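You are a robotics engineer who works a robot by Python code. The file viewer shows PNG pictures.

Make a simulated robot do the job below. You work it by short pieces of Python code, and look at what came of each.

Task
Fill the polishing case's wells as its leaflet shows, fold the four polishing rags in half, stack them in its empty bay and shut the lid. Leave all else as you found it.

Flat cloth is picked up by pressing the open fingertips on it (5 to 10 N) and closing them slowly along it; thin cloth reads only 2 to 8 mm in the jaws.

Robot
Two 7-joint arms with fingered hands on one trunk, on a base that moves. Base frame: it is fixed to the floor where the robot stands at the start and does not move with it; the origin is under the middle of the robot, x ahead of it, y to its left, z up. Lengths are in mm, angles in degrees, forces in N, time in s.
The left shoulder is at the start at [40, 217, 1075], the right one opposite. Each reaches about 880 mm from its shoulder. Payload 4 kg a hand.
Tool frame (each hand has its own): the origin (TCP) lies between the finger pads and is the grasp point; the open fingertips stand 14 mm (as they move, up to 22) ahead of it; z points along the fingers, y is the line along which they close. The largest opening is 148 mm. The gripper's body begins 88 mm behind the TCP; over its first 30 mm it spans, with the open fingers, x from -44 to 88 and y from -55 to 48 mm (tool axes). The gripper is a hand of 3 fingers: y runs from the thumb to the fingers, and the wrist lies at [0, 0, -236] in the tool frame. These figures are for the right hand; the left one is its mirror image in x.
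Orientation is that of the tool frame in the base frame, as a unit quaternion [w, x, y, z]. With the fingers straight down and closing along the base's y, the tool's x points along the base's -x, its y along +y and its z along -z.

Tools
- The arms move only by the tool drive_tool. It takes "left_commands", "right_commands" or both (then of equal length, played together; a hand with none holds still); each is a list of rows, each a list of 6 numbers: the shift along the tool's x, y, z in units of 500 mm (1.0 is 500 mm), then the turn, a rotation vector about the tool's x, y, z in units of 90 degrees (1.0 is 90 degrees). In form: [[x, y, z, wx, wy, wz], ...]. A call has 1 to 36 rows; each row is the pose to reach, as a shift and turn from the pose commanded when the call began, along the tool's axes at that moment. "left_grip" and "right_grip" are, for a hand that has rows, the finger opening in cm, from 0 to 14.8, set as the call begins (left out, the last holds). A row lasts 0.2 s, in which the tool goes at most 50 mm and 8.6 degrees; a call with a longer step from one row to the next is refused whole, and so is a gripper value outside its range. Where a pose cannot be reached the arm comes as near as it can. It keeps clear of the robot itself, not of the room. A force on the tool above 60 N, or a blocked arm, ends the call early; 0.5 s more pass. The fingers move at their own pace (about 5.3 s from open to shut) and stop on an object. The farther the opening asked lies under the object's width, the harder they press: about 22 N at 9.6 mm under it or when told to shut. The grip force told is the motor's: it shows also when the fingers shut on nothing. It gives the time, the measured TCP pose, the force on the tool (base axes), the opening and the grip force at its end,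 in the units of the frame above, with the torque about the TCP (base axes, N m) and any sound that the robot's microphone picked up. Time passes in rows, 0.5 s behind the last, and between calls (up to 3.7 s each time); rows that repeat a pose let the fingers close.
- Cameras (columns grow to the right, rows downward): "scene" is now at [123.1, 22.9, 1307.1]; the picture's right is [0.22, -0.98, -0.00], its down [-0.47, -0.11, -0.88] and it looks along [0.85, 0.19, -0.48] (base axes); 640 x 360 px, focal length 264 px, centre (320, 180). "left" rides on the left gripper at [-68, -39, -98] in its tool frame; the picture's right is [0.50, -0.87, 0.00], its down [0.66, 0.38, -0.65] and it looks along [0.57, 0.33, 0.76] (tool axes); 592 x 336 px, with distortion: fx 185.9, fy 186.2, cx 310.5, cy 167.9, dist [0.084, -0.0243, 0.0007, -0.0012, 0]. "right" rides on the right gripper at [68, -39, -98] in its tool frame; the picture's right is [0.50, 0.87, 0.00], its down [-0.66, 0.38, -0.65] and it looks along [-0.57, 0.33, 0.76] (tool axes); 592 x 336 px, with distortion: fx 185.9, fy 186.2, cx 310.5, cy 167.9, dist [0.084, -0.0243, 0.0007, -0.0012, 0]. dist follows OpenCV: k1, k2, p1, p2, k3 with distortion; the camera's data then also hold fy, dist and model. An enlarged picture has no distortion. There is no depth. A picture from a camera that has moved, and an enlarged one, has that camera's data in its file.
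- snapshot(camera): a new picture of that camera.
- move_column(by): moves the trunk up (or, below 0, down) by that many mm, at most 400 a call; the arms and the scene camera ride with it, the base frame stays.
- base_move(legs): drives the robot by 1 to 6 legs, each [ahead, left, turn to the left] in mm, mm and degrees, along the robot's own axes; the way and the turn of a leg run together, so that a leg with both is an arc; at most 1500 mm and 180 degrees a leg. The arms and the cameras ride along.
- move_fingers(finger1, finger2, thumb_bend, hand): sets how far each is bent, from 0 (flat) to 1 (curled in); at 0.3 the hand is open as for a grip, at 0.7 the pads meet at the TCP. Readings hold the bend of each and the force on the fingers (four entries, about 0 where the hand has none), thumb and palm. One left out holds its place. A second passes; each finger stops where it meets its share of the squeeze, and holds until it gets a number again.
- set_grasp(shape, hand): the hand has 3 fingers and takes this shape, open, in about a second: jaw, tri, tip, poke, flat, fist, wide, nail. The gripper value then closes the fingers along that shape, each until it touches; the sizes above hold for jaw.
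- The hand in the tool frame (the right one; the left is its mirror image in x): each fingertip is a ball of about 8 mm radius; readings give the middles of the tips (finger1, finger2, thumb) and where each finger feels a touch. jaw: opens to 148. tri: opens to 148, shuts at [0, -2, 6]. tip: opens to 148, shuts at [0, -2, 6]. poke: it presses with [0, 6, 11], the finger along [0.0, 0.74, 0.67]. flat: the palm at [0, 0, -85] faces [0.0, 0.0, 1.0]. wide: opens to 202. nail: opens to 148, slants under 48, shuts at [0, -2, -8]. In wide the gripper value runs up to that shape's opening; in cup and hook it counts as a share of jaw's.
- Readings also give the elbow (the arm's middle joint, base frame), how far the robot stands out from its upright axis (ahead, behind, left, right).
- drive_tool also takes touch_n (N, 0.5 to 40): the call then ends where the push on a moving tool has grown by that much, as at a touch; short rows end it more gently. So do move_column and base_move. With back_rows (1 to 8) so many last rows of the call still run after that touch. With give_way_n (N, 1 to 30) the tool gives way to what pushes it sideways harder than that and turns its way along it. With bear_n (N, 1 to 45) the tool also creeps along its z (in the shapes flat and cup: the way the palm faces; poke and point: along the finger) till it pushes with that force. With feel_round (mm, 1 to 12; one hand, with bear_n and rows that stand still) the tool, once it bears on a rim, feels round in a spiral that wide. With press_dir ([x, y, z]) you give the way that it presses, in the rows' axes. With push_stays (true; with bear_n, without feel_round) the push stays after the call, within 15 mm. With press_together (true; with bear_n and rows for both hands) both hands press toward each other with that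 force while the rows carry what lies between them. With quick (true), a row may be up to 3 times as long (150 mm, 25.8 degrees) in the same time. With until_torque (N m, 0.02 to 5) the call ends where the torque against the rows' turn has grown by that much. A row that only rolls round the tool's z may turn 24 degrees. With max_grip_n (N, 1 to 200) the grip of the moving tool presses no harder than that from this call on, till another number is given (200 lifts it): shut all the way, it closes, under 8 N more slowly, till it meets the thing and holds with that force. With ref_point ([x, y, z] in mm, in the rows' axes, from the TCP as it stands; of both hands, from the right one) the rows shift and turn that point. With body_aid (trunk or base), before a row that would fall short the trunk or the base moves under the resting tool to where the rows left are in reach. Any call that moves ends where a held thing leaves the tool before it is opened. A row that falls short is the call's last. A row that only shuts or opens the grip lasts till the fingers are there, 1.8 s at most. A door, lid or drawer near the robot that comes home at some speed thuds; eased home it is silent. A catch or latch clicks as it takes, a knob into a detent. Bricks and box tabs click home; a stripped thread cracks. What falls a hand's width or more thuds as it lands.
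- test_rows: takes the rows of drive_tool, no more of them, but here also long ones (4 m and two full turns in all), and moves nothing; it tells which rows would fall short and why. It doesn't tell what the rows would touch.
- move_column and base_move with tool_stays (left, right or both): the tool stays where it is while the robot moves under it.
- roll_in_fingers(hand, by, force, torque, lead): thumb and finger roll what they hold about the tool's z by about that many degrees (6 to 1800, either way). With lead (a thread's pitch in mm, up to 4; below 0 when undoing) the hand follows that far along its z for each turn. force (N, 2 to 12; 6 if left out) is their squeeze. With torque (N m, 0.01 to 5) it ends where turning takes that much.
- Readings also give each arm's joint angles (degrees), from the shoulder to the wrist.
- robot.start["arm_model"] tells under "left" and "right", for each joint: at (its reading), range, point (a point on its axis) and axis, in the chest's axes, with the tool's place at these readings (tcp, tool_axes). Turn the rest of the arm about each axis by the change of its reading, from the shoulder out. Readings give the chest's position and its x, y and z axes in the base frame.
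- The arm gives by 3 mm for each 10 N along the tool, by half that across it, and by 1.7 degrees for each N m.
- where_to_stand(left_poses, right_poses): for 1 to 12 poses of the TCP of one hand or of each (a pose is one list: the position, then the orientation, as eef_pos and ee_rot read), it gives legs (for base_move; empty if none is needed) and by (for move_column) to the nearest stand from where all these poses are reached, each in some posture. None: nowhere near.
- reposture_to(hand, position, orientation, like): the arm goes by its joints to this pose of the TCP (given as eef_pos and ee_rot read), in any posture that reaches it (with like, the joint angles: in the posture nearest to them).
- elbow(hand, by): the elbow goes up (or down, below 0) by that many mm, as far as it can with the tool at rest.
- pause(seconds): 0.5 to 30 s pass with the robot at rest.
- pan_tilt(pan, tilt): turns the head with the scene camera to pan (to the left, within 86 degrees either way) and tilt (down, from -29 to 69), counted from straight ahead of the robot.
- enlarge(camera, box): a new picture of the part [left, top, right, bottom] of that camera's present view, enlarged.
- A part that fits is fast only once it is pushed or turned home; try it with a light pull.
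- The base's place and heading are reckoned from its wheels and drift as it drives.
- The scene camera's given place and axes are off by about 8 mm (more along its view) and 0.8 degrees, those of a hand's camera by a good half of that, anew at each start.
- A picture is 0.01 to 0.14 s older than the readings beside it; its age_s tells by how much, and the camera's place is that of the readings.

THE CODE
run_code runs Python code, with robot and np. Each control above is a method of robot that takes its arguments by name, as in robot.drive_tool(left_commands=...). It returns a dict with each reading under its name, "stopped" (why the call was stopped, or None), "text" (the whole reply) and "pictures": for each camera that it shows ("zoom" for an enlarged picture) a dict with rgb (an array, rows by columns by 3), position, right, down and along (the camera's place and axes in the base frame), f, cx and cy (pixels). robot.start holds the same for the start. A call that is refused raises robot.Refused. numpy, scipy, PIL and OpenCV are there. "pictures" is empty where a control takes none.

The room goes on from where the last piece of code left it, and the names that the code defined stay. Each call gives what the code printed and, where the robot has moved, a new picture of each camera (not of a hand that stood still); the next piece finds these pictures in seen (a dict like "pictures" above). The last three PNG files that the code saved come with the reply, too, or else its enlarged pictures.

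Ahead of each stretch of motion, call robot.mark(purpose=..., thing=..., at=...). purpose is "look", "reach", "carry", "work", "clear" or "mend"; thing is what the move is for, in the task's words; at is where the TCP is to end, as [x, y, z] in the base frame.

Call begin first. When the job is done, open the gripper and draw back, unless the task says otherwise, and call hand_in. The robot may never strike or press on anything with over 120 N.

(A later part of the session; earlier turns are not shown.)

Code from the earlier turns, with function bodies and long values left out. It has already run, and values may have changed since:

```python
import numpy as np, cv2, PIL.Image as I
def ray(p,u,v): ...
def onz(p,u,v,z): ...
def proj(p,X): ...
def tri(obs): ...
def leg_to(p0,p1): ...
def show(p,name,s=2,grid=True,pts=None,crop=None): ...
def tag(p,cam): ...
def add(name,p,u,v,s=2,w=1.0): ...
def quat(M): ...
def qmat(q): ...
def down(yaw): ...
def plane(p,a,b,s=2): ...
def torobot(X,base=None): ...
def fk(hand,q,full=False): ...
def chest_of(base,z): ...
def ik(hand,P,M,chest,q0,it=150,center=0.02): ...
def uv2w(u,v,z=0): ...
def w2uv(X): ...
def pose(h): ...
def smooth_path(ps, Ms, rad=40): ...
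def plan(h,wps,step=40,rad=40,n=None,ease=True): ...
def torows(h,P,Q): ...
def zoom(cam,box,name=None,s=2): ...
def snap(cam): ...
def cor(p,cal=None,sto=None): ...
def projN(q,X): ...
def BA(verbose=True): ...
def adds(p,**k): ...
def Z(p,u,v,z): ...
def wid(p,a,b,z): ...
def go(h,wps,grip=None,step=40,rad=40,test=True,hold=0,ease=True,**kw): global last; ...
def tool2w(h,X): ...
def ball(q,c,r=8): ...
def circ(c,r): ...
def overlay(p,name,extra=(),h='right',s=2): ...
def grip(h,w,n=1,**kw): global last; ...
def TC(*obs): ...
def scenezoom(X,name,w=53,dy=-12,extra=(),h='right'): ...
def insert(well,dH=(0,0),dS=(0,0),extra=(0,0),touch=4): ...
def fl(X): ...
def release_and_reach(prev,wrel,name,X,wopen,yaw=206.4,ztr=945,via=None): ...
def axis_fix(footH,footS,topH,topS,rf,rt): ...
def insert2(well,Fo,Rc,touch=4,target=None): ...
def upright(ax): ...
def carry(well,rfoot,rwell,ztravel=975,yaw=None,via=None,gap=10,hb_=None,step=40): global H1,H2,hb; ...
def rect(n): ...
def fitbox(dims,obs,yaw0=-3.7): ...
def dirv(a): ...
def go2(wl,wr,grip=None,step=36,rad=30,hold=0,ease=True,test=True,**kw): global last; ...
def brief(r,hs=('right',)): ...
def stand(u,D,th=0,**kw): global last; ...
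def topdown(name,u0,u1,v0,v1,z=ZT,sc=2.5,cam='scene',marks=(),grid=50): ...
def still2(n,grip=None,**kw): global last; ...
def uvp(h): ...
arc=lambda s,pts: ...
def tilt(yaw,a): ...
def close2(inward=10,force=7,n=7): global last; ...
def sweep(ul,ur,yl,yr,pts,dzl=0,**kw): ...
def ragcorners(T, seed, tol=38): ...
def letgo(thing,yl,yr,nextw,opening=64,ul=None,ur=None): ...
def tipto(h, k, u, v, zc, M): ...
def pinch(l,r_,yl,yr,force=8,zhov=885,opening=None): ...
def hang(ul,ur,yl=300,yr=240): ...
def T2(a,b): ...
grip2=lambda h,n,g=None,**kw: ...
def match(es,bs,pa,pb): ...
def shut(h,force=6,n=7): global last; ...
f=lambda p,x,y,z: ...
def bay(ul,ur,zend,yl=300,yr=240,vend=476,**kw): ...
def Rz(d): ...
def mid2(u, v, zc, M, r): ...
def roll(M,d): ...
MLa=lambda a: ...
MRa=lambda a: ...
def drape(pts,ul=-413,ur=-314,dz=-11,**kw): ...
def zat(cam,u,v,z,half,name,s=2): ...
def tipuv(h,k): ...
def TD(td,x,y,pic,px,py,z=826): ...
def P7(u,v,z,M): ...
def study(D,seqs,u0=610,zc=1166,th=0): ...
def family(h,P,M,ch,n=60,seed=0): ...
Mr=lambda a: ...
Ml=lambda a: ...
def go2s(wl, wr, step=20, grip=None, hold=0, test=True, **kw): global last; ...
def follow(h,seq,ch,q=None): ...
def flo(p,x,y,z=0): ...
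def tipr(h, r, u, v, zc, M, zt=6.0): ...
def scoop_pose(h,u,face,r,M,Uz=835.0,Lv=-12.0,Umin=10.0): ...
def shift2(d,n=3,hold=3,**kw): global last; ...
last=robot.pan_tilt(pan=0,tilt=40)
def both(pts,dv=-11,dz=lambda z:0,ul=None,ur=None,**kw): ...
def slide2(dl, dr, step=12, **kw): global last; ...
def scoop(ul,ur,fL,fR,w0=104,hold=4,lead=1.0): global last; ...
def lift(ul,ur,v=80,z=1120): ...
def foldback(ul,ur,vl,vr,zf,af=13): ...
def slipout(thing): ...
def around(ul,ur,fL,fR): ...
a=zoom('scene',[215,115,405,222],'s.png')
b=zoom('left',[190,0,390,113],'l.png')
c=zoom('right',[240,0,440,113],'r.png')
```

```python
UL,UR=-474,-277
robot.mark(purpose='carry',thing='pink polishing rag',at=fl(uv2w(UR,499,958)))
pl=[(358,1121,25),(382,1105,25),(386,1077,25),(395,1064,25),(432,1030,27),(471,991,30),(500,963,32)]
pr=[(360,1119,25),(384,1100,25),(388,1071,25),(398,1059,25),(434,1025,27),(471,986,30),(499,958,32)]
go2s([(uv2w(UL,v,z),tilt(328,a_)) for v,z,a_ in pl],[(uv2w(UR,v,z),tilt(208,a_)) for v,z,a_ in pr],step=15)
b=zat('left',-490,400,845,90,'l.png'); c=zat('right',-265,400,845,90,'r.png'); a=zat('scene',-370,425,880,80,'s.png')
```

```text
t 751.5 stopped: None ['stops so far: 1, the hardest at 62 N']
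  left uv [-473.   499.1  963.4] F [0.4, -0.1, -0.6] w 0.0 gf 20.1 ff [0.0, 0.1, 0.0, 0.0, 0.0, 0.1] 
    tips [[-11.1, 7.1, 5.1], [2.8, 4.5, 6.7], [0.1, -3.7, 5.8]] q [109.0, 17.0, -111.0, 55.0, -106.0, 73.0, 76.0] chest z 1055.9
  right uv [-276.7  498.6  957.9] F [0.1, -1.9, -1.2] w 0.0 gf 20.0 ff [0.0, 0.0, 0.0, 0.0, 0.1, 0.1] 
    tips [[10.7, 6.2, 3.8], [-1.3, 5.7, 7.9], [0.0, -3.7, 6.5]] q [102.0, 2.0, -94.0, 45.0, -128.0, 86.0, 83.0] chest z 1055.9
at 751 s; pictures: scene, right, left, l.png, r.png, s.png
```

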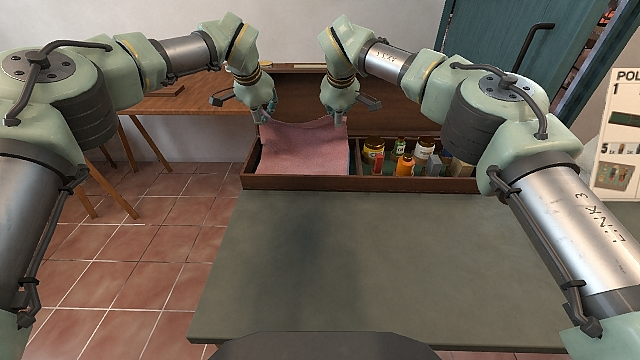

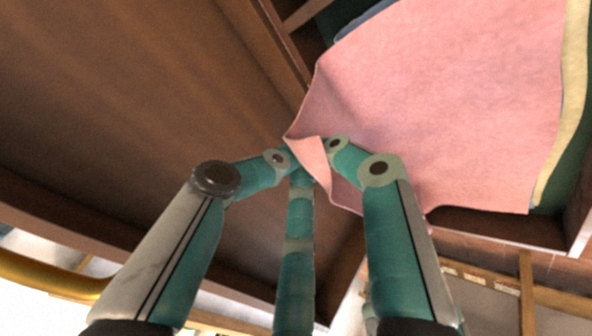

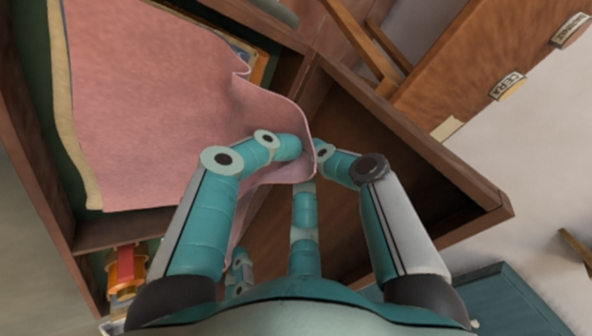

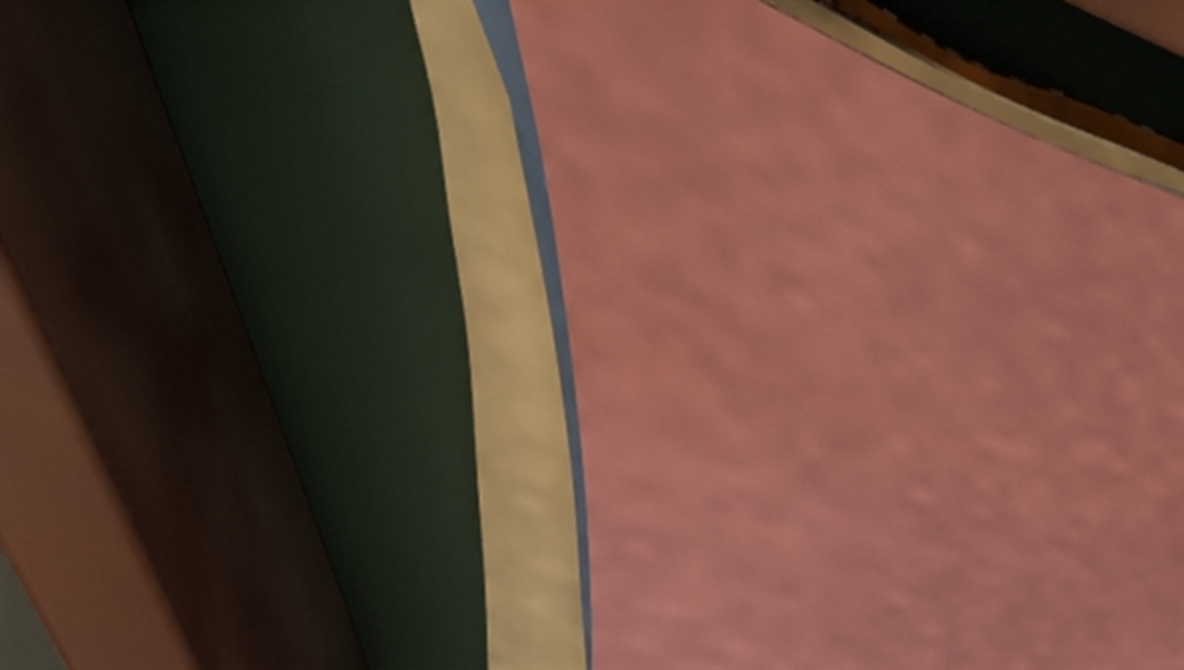

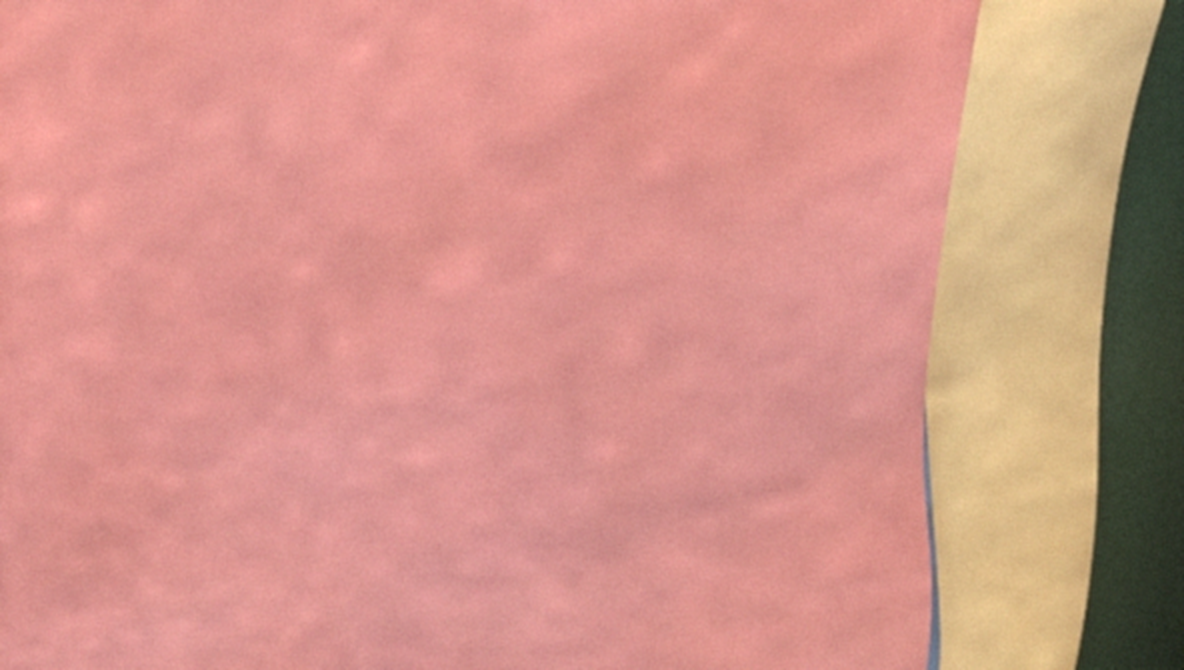

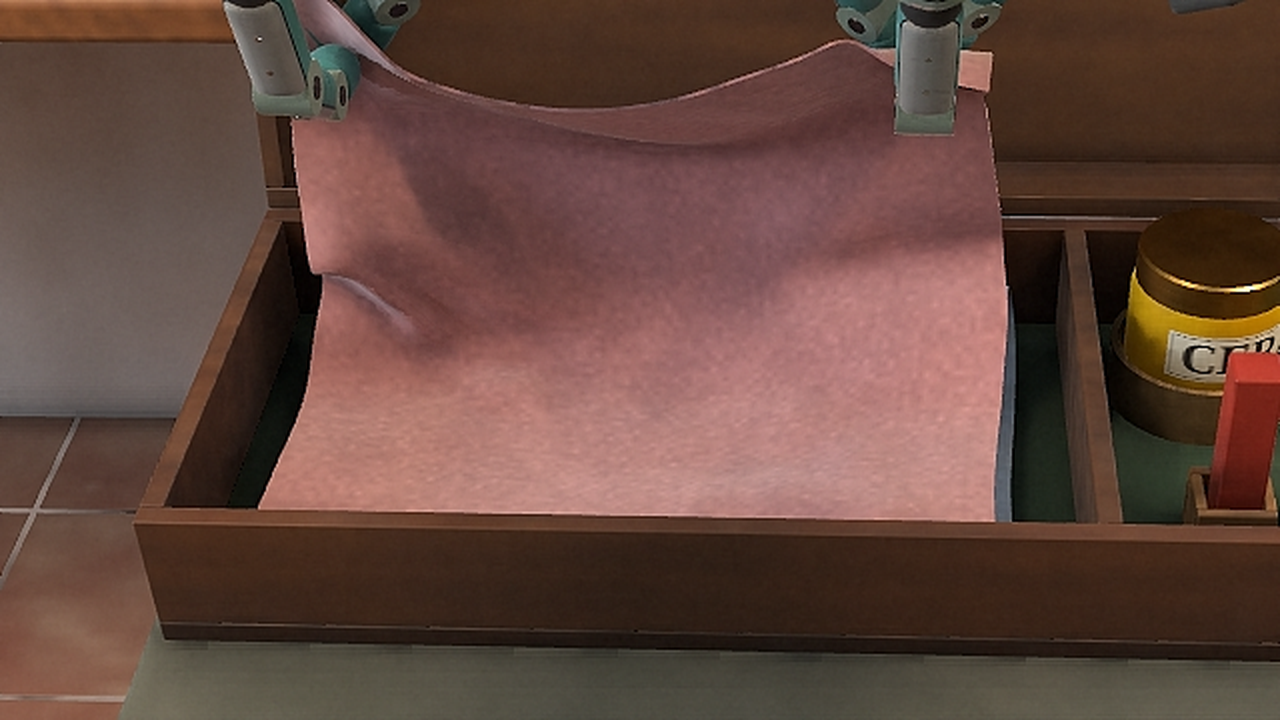

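```python
for z in (844,848):
    print(z,'L edge',f(b,513,0,z),f(b,592,668,z),'side',f(b,763,2,z),f(b,1184,198,z))
    print(z,'R edge',f(c,981,0,z),f(c,928,668,z))
b=zoom('left',[180,20,340,111],'l.png'); a=zoom('scene',[250,115,310,160],'s.png')
```

```text
844 L edge [-487.1  389.4  844. ] [-411.5  383.9  844. ] side [-495.3  406.8  844. ] [-492.4  443.4  844. ]
844 R edge [-282.   386.3  844. ] [-346.4  382.1  844. ]
848 L edge [-488.4  389.9  848. ] [-414.3  384.5  848. ] side [-496.4  407.   848. ] [-493.5  442.8  848. ]
848 R edge [-280.4  386.8  848. ] [-343.3  382.8  848. ]
at 751 s; pictures: l.png, s.png
```

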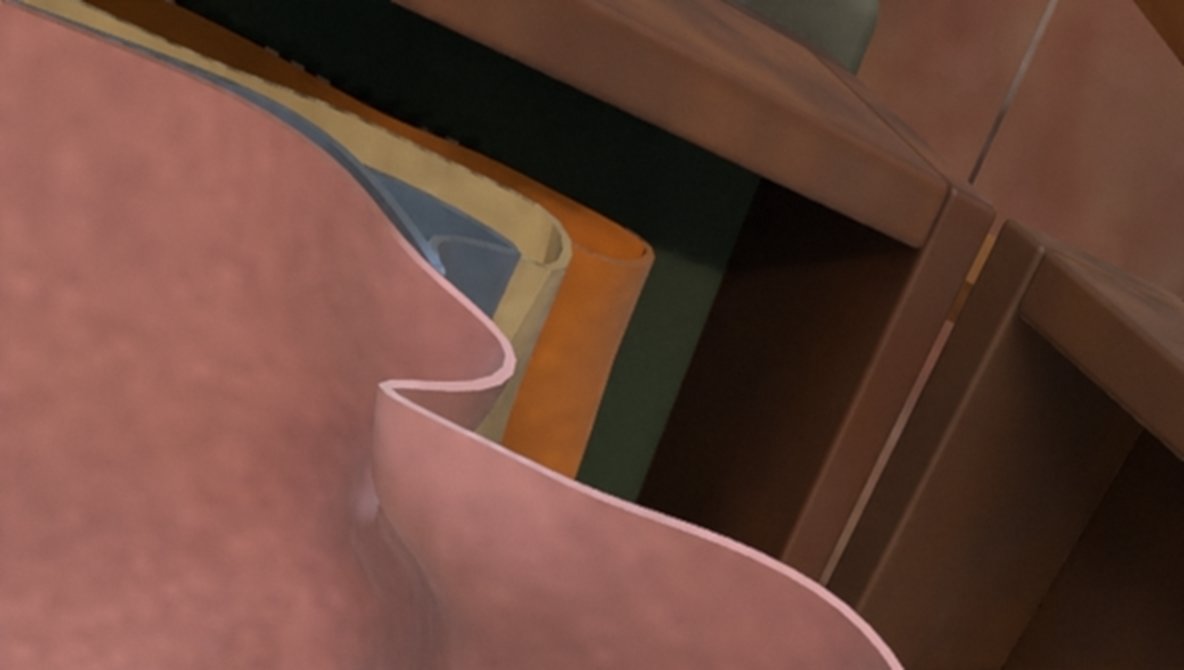

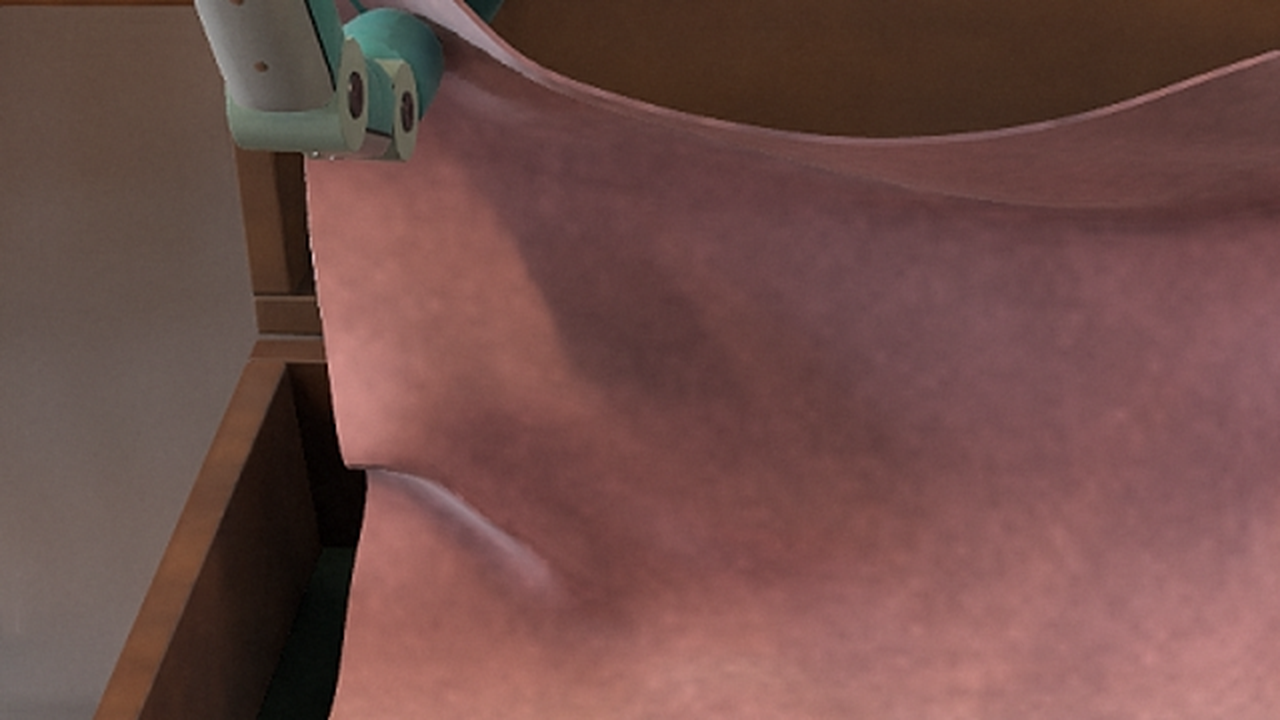

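```python
robot.mark(purpose='work',thing='pink polishing rag',at=fl(uv2w(-274,434,871)))
foldback(-475,-275,433,434,871)
b=zat('left',-485,410,855,110,'l.png'); c=zat('right',-260,410,855,110,'r.png'); a=zat('scene',-370,425,880,80,'s.png')
```

```text
t 754.1 stopped: None ['stops so far: 1, the hardest at 62 N']
  left uv [-475.3  433.   871.2] F [-0.3, -0.1, 0.4] w 0.0 gf 20.2 ff [0.0, 0.0, 0.0, 0.1, 0.0, 0.1] 
    tips [[-11.1, 7.1, 5.1], [2.8, 4.5, 6.7], [0.1, -3.7, 5.8]] q [104.0, 17.0, -113.0, 56.0, -100.0, 84.0, 68.0] chest z 1055.9
  right uv [-274.5  433.4  871.1] F [-0.4, -0.1, -0.4] w 0.0 gf 19.7 ff [0.0, 0.0, 0.0, 0.0, 0.1, 0.0] 
    tips [[10.7, 6.2, 3.8], [-1.3, 5.7, 7.9], [0.0, -3.7, 6.5]] q [97.0, 2.0, -96.0, 44.0, -120.0, 98.0, 76.0] chest z 1055.9
at 755 s; pictures: scene, right, left, l.png, r.png, s.png
```

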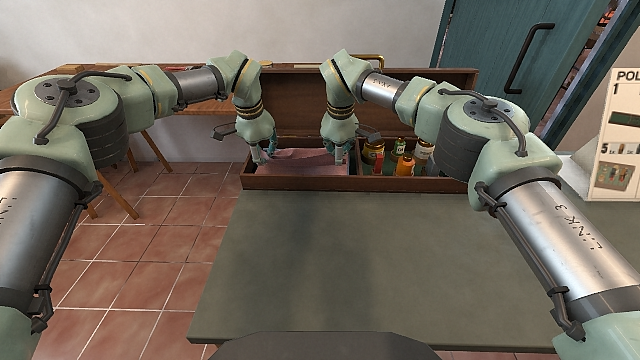

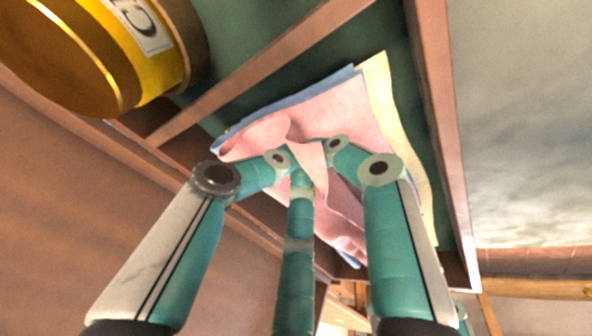

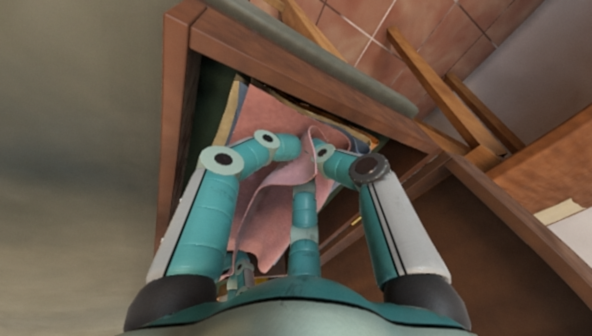

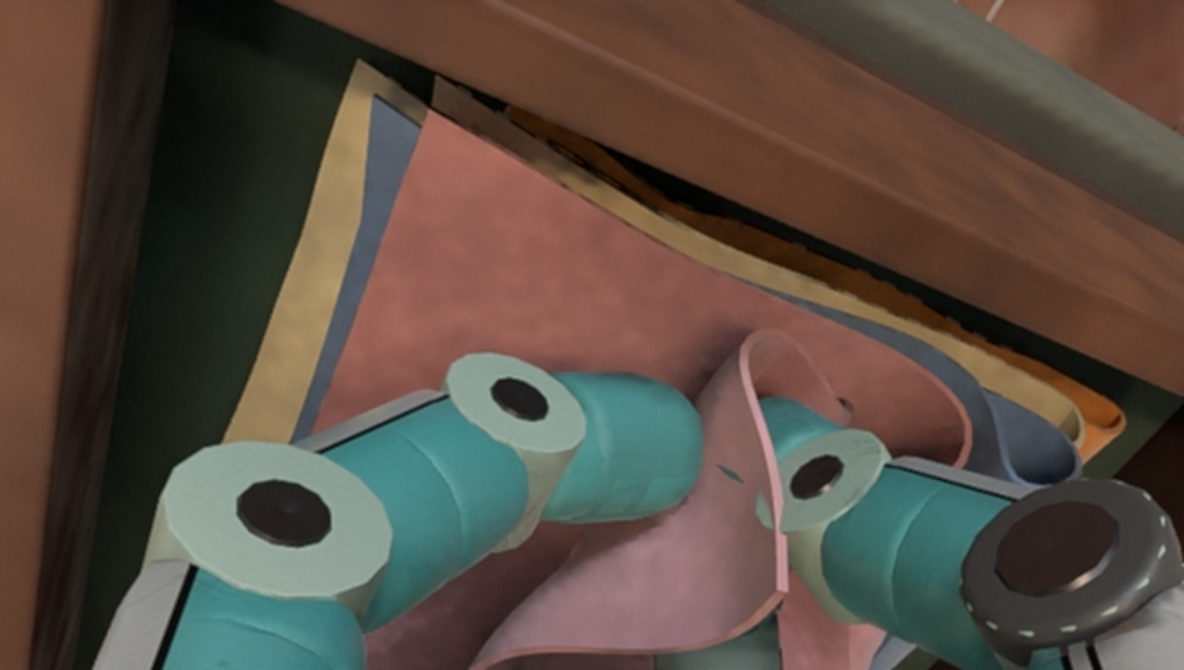

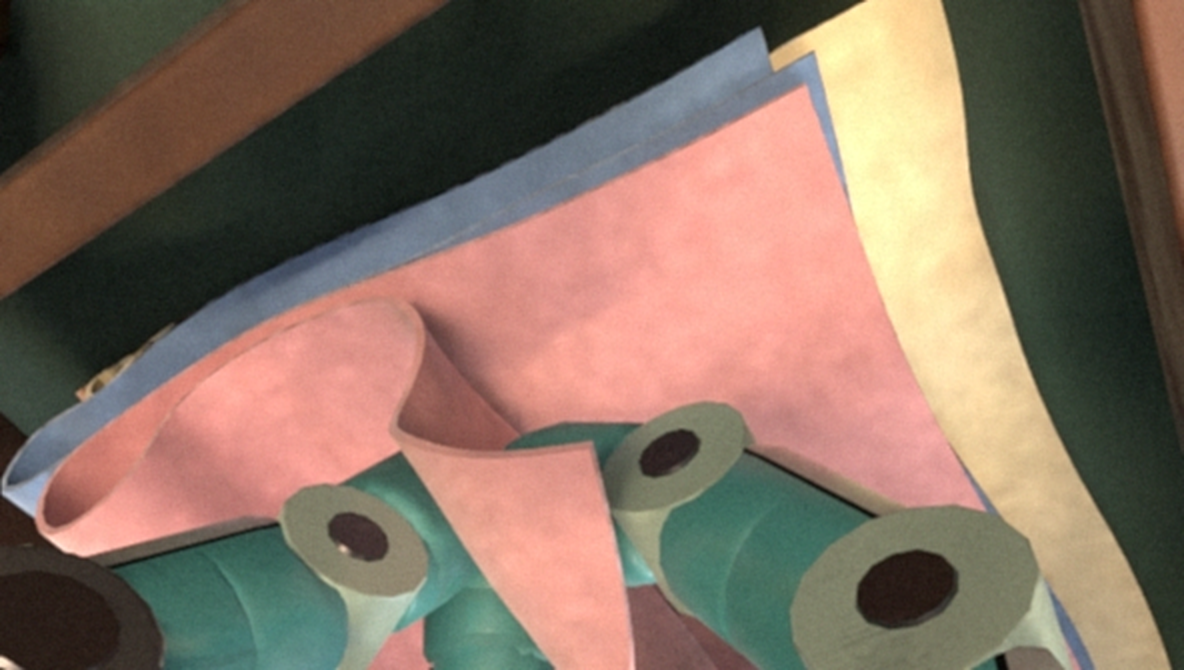

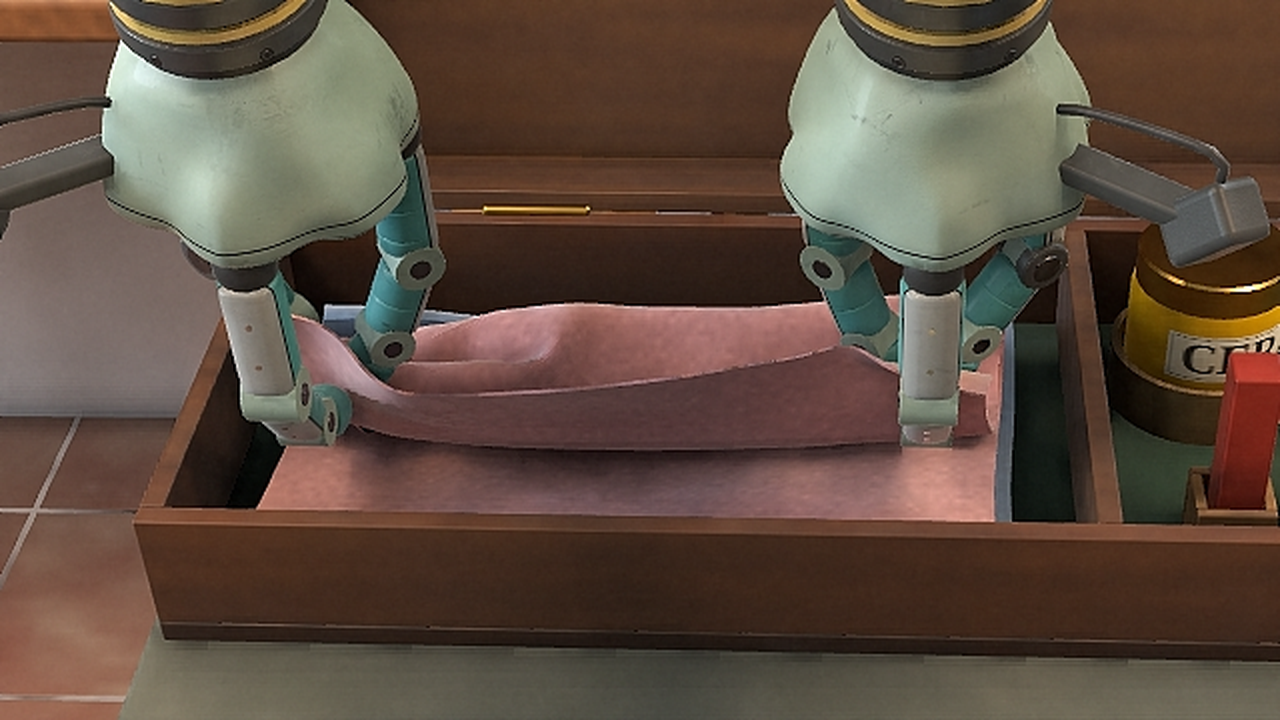

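```python
for z in (850,855,860): print(z,'foot',f(a,640,450,z),f(a,420,440,z),f(a,880,442,z),f(a,985,435,z))
for z in (870,880,890): print(z,'edge',f(a,640,381,z),f(a,420,393,z),f(a,845,346,z),f(a,990,374,z))
print('lower corners',f(b,428,108,846),f(c,806,85,846))
print('R corner',T2((c,594,446),(a,990,374)))
a2=zoom('scene',[240,135,305,172],'s.png'); b2=zoom('left',[220,110,400,280],'l.png'); c2=zoom('right',[260,130,440,290],'r.png')
```

```text
850 foot [-370.9  415.4  850. ] [-445.8  419.7  850. ] [-290.4  421.1  850. ] [-255.   425.6  850. ]
855 foot [-370.1  408.9  855. ] [-444.1  413.2  855. ] [-290.6  414.6  855. ] [-255.5  419.   855. ]
860 foot [-369.3  402.4  860. ] [-442.4  406.6  860. ] [-290.7  408.   860. ] [-256.1  412.3  860. ]
870 edge [-370.7  427.1  870. ] [-443.2  419.2  870. ] [-302.5  448.5  870. ] [-254.   432.9  870. ]
880 edge [-369.1  413.1  880. ] [-439.8  405.4  880. ] [-302.6  434.1  880. ] [-255.2  418.8  880. ]
890 edge [-367.4  399.2  890. ] [-436.4  391.6  890. ] [-302.6  419.6  890. ] [-256.4  404.7  890. ]
lower corners [-500.   387.3  846. ] [-250.   382.2  846. ]
R corner (array([-255. ,  401.7,  889.5]), ([2.6, 2.6],))
at 755 s; pictures: s.png, l.png, r.png
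```

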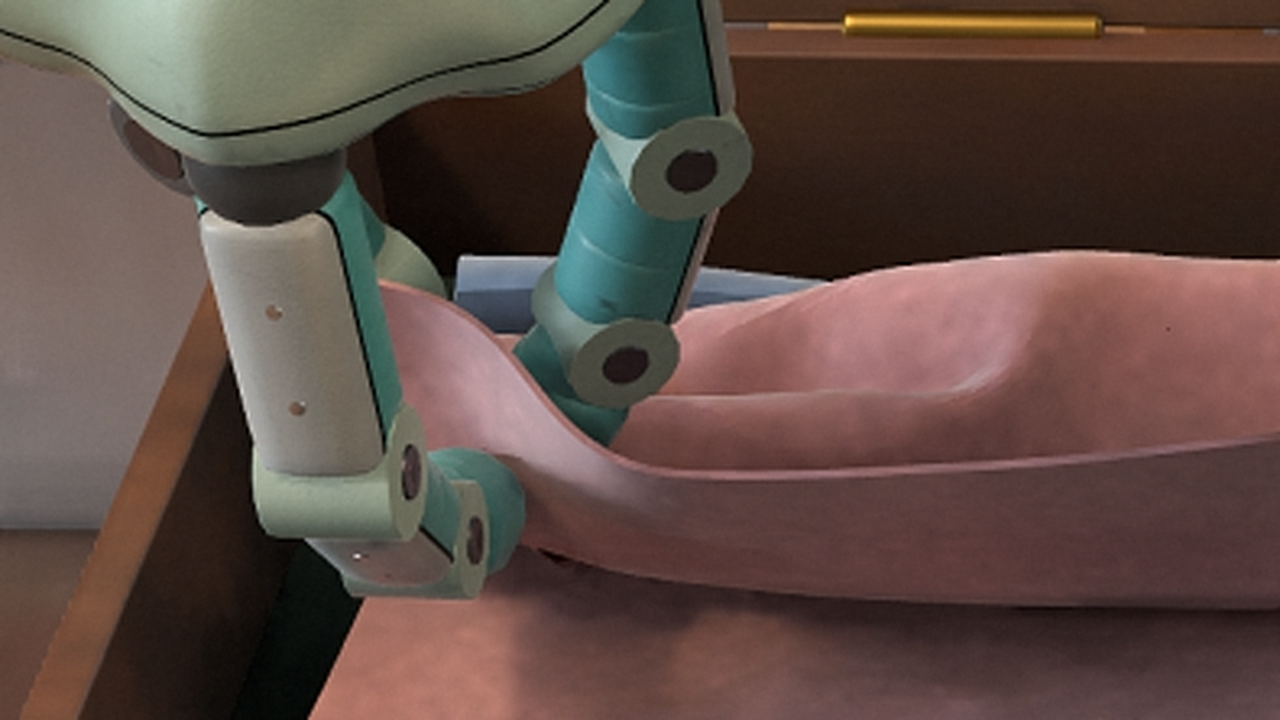

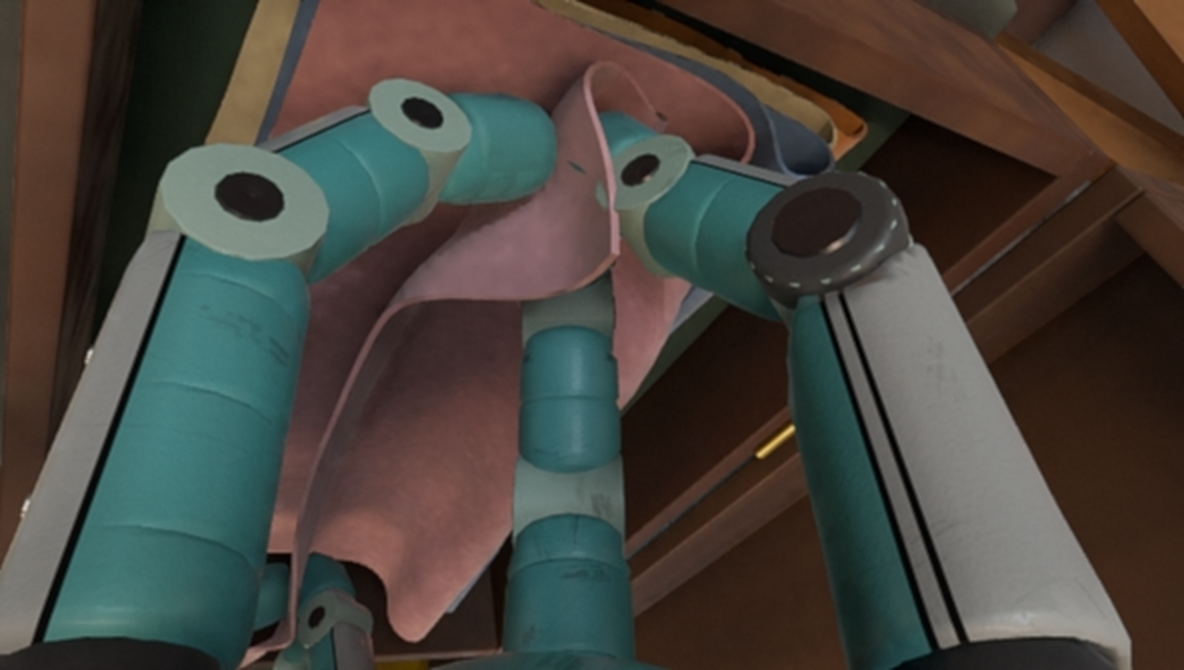

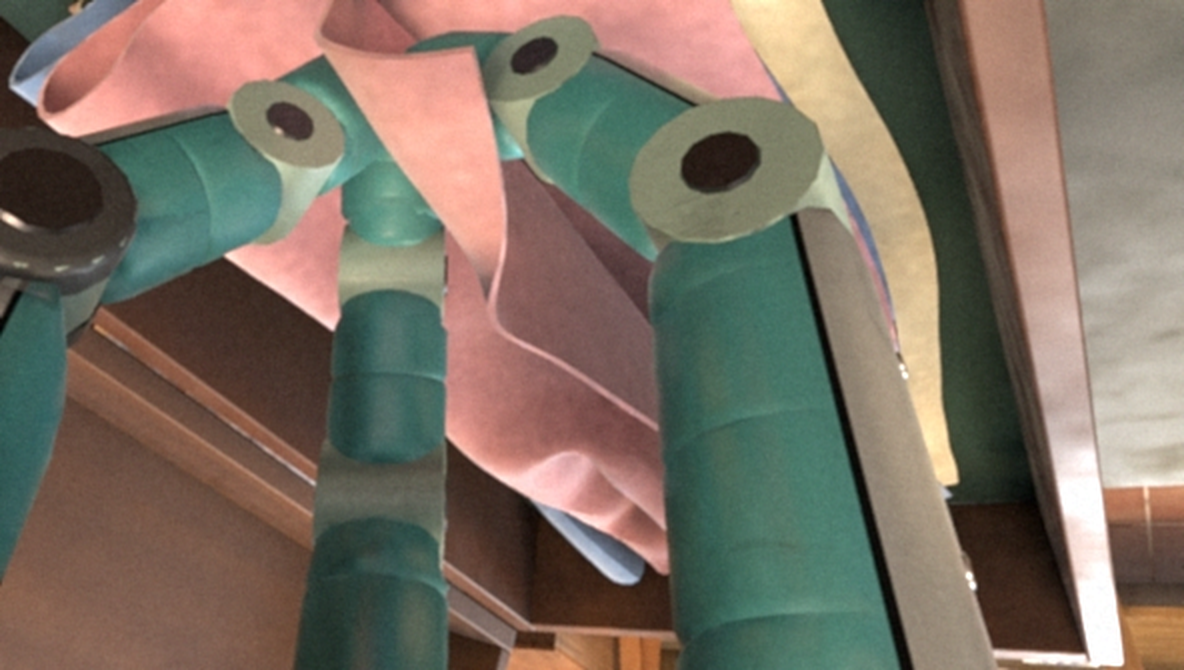

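```python
slipout('pink polishing rag')
b=zat('left',-460,435,850,130,'l.png'); c=zat('right',-280,435,850,130,'r.png'); a=zat('scene',-370,425,880,80,'s.png')
```

```text
t 757.3 stopped: None ['stops so far: 1, the hardest at 62 N']
  left uv [-473.1  401.2  959.8] F [-0.2, 0.1, -0.4] w 23.0 gf 0.1 ff [0.0, 0.0, 0.0, 0.1, 0.1, 0.1] 
    tips [[-17.5, 9.5, 5.9], [17.1, 10.2, 5.6], [0.1, -18.7, 6.4]] q [114.0, 19.0, -114.0, 61.0, -98.0, 94.0, 67.0] chest z 1055.9
  right uv [-274.1  401.6  960.1] F [-0.4, 0.0, -1.4] w 22.7 gf 0.2 ff [0.0, 0.1, 0.0, 0.0, 0.1, 0.0] 
    tips [[17.1, 8.4, 5.8], [-15.6, 10.1, 5.4], [-0.3, -19.5, 5.6]] q [106.0, 5.0, -96.0, 53.0, -118.0, 107.0, 76.0] chest z 1055.9
at 757 s; pictures: scene, right, left, l.png, r.png, s.png
```

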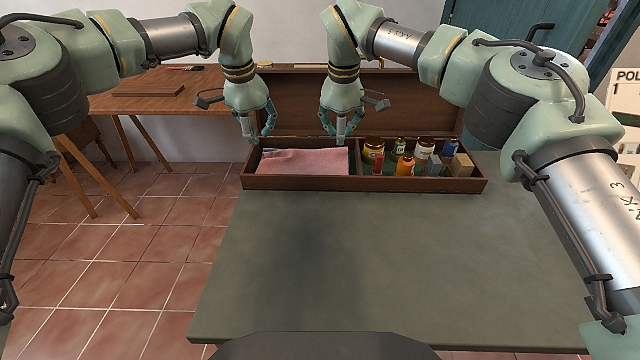

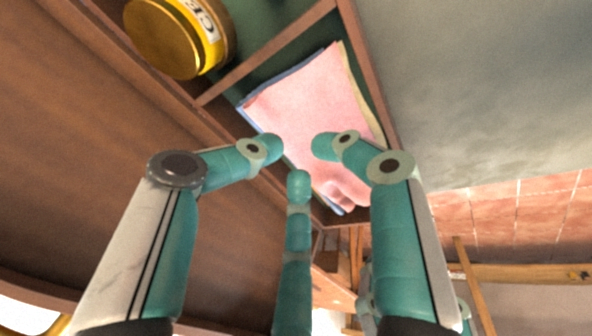

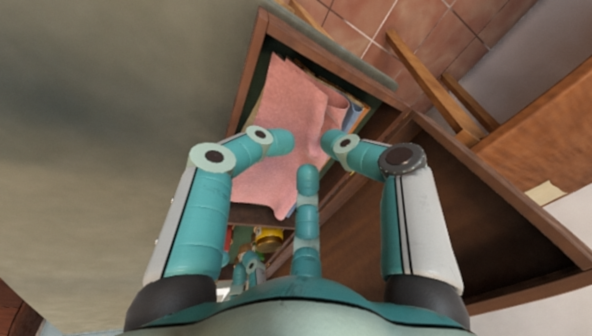

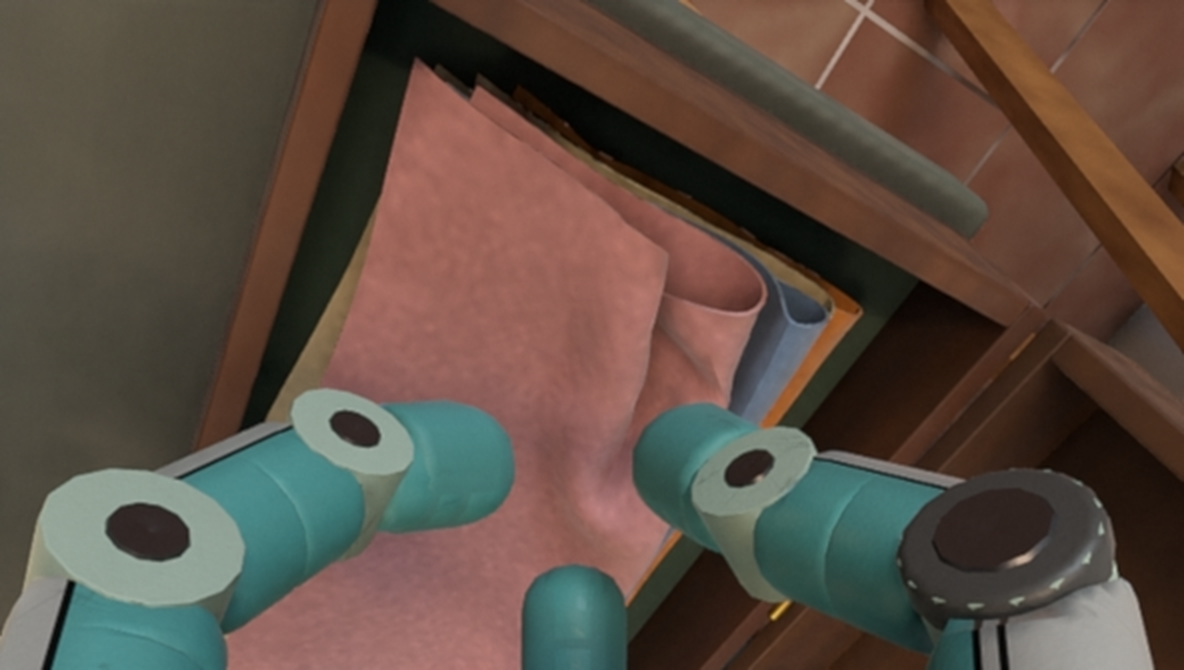

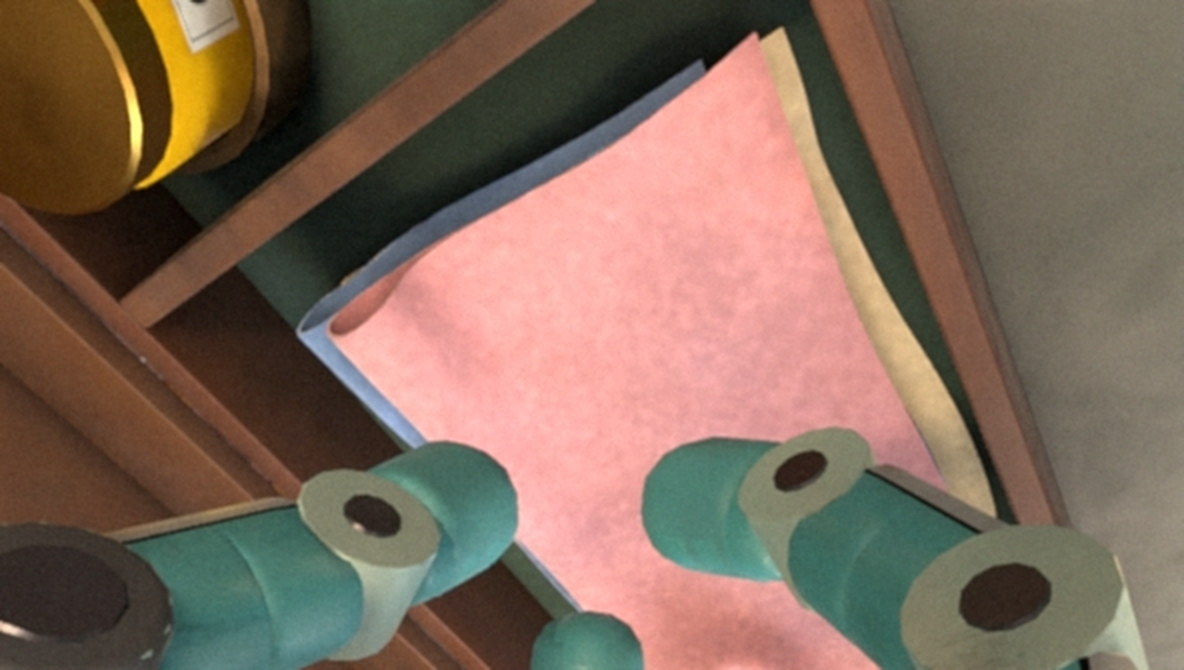

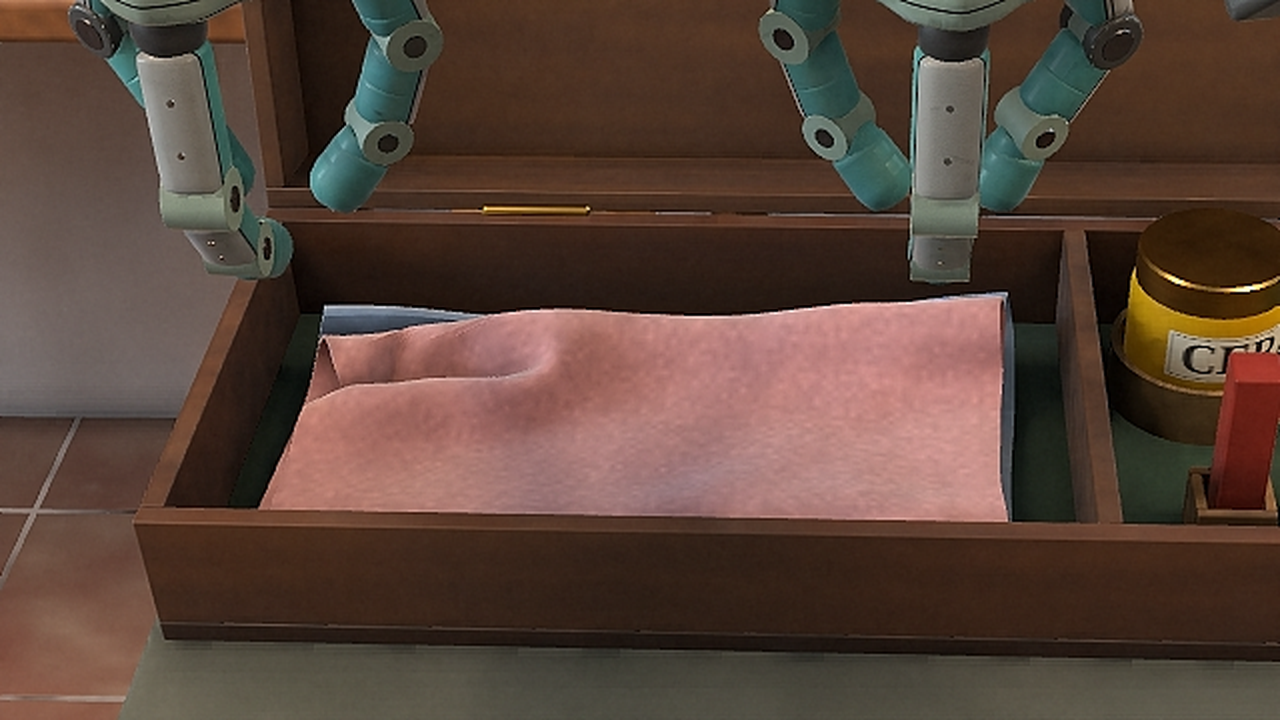

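```python
print('pleat',T2((b,668,257),(a,305,404)),T2((b,755,312),(a,324,337)),T2((b,662,293),(a,340,385)))
print('R crease',T2((c,332,332),(a,1000,297)))
print('top corners',f(b,415,60,848),f(c,756,34,848),'lower L',f(b,477,85,846))
b2=zat('left',-490,460,860,35,'l.png'); a2=zoom('scene',[225,40,495,192],'s.png'); c2=snap('right'); I.fromarray(c2['rgb']).resize((1184,672),I.LANCZOS).save('r.png')
```

```text
pleat (array([-487.1,  441.3,  851.1]), ([2.7, 2.7],)) (array([-485.3,  467. ,  860.2]), ([1.1, 1.1],)) (array([-477.2,  445.7,  853.9]), ([0.1, 0.1],))
R crease (array([-247.4,  483.9,  866.6]), ([0.6, 0.6],))
top corners [-498.1  372.7  848. ] [-246.1  371.4  848. ] lower L [-498.8  386.5  846. ]
at 757 s; pictures: l.png, s.png, r.png
```

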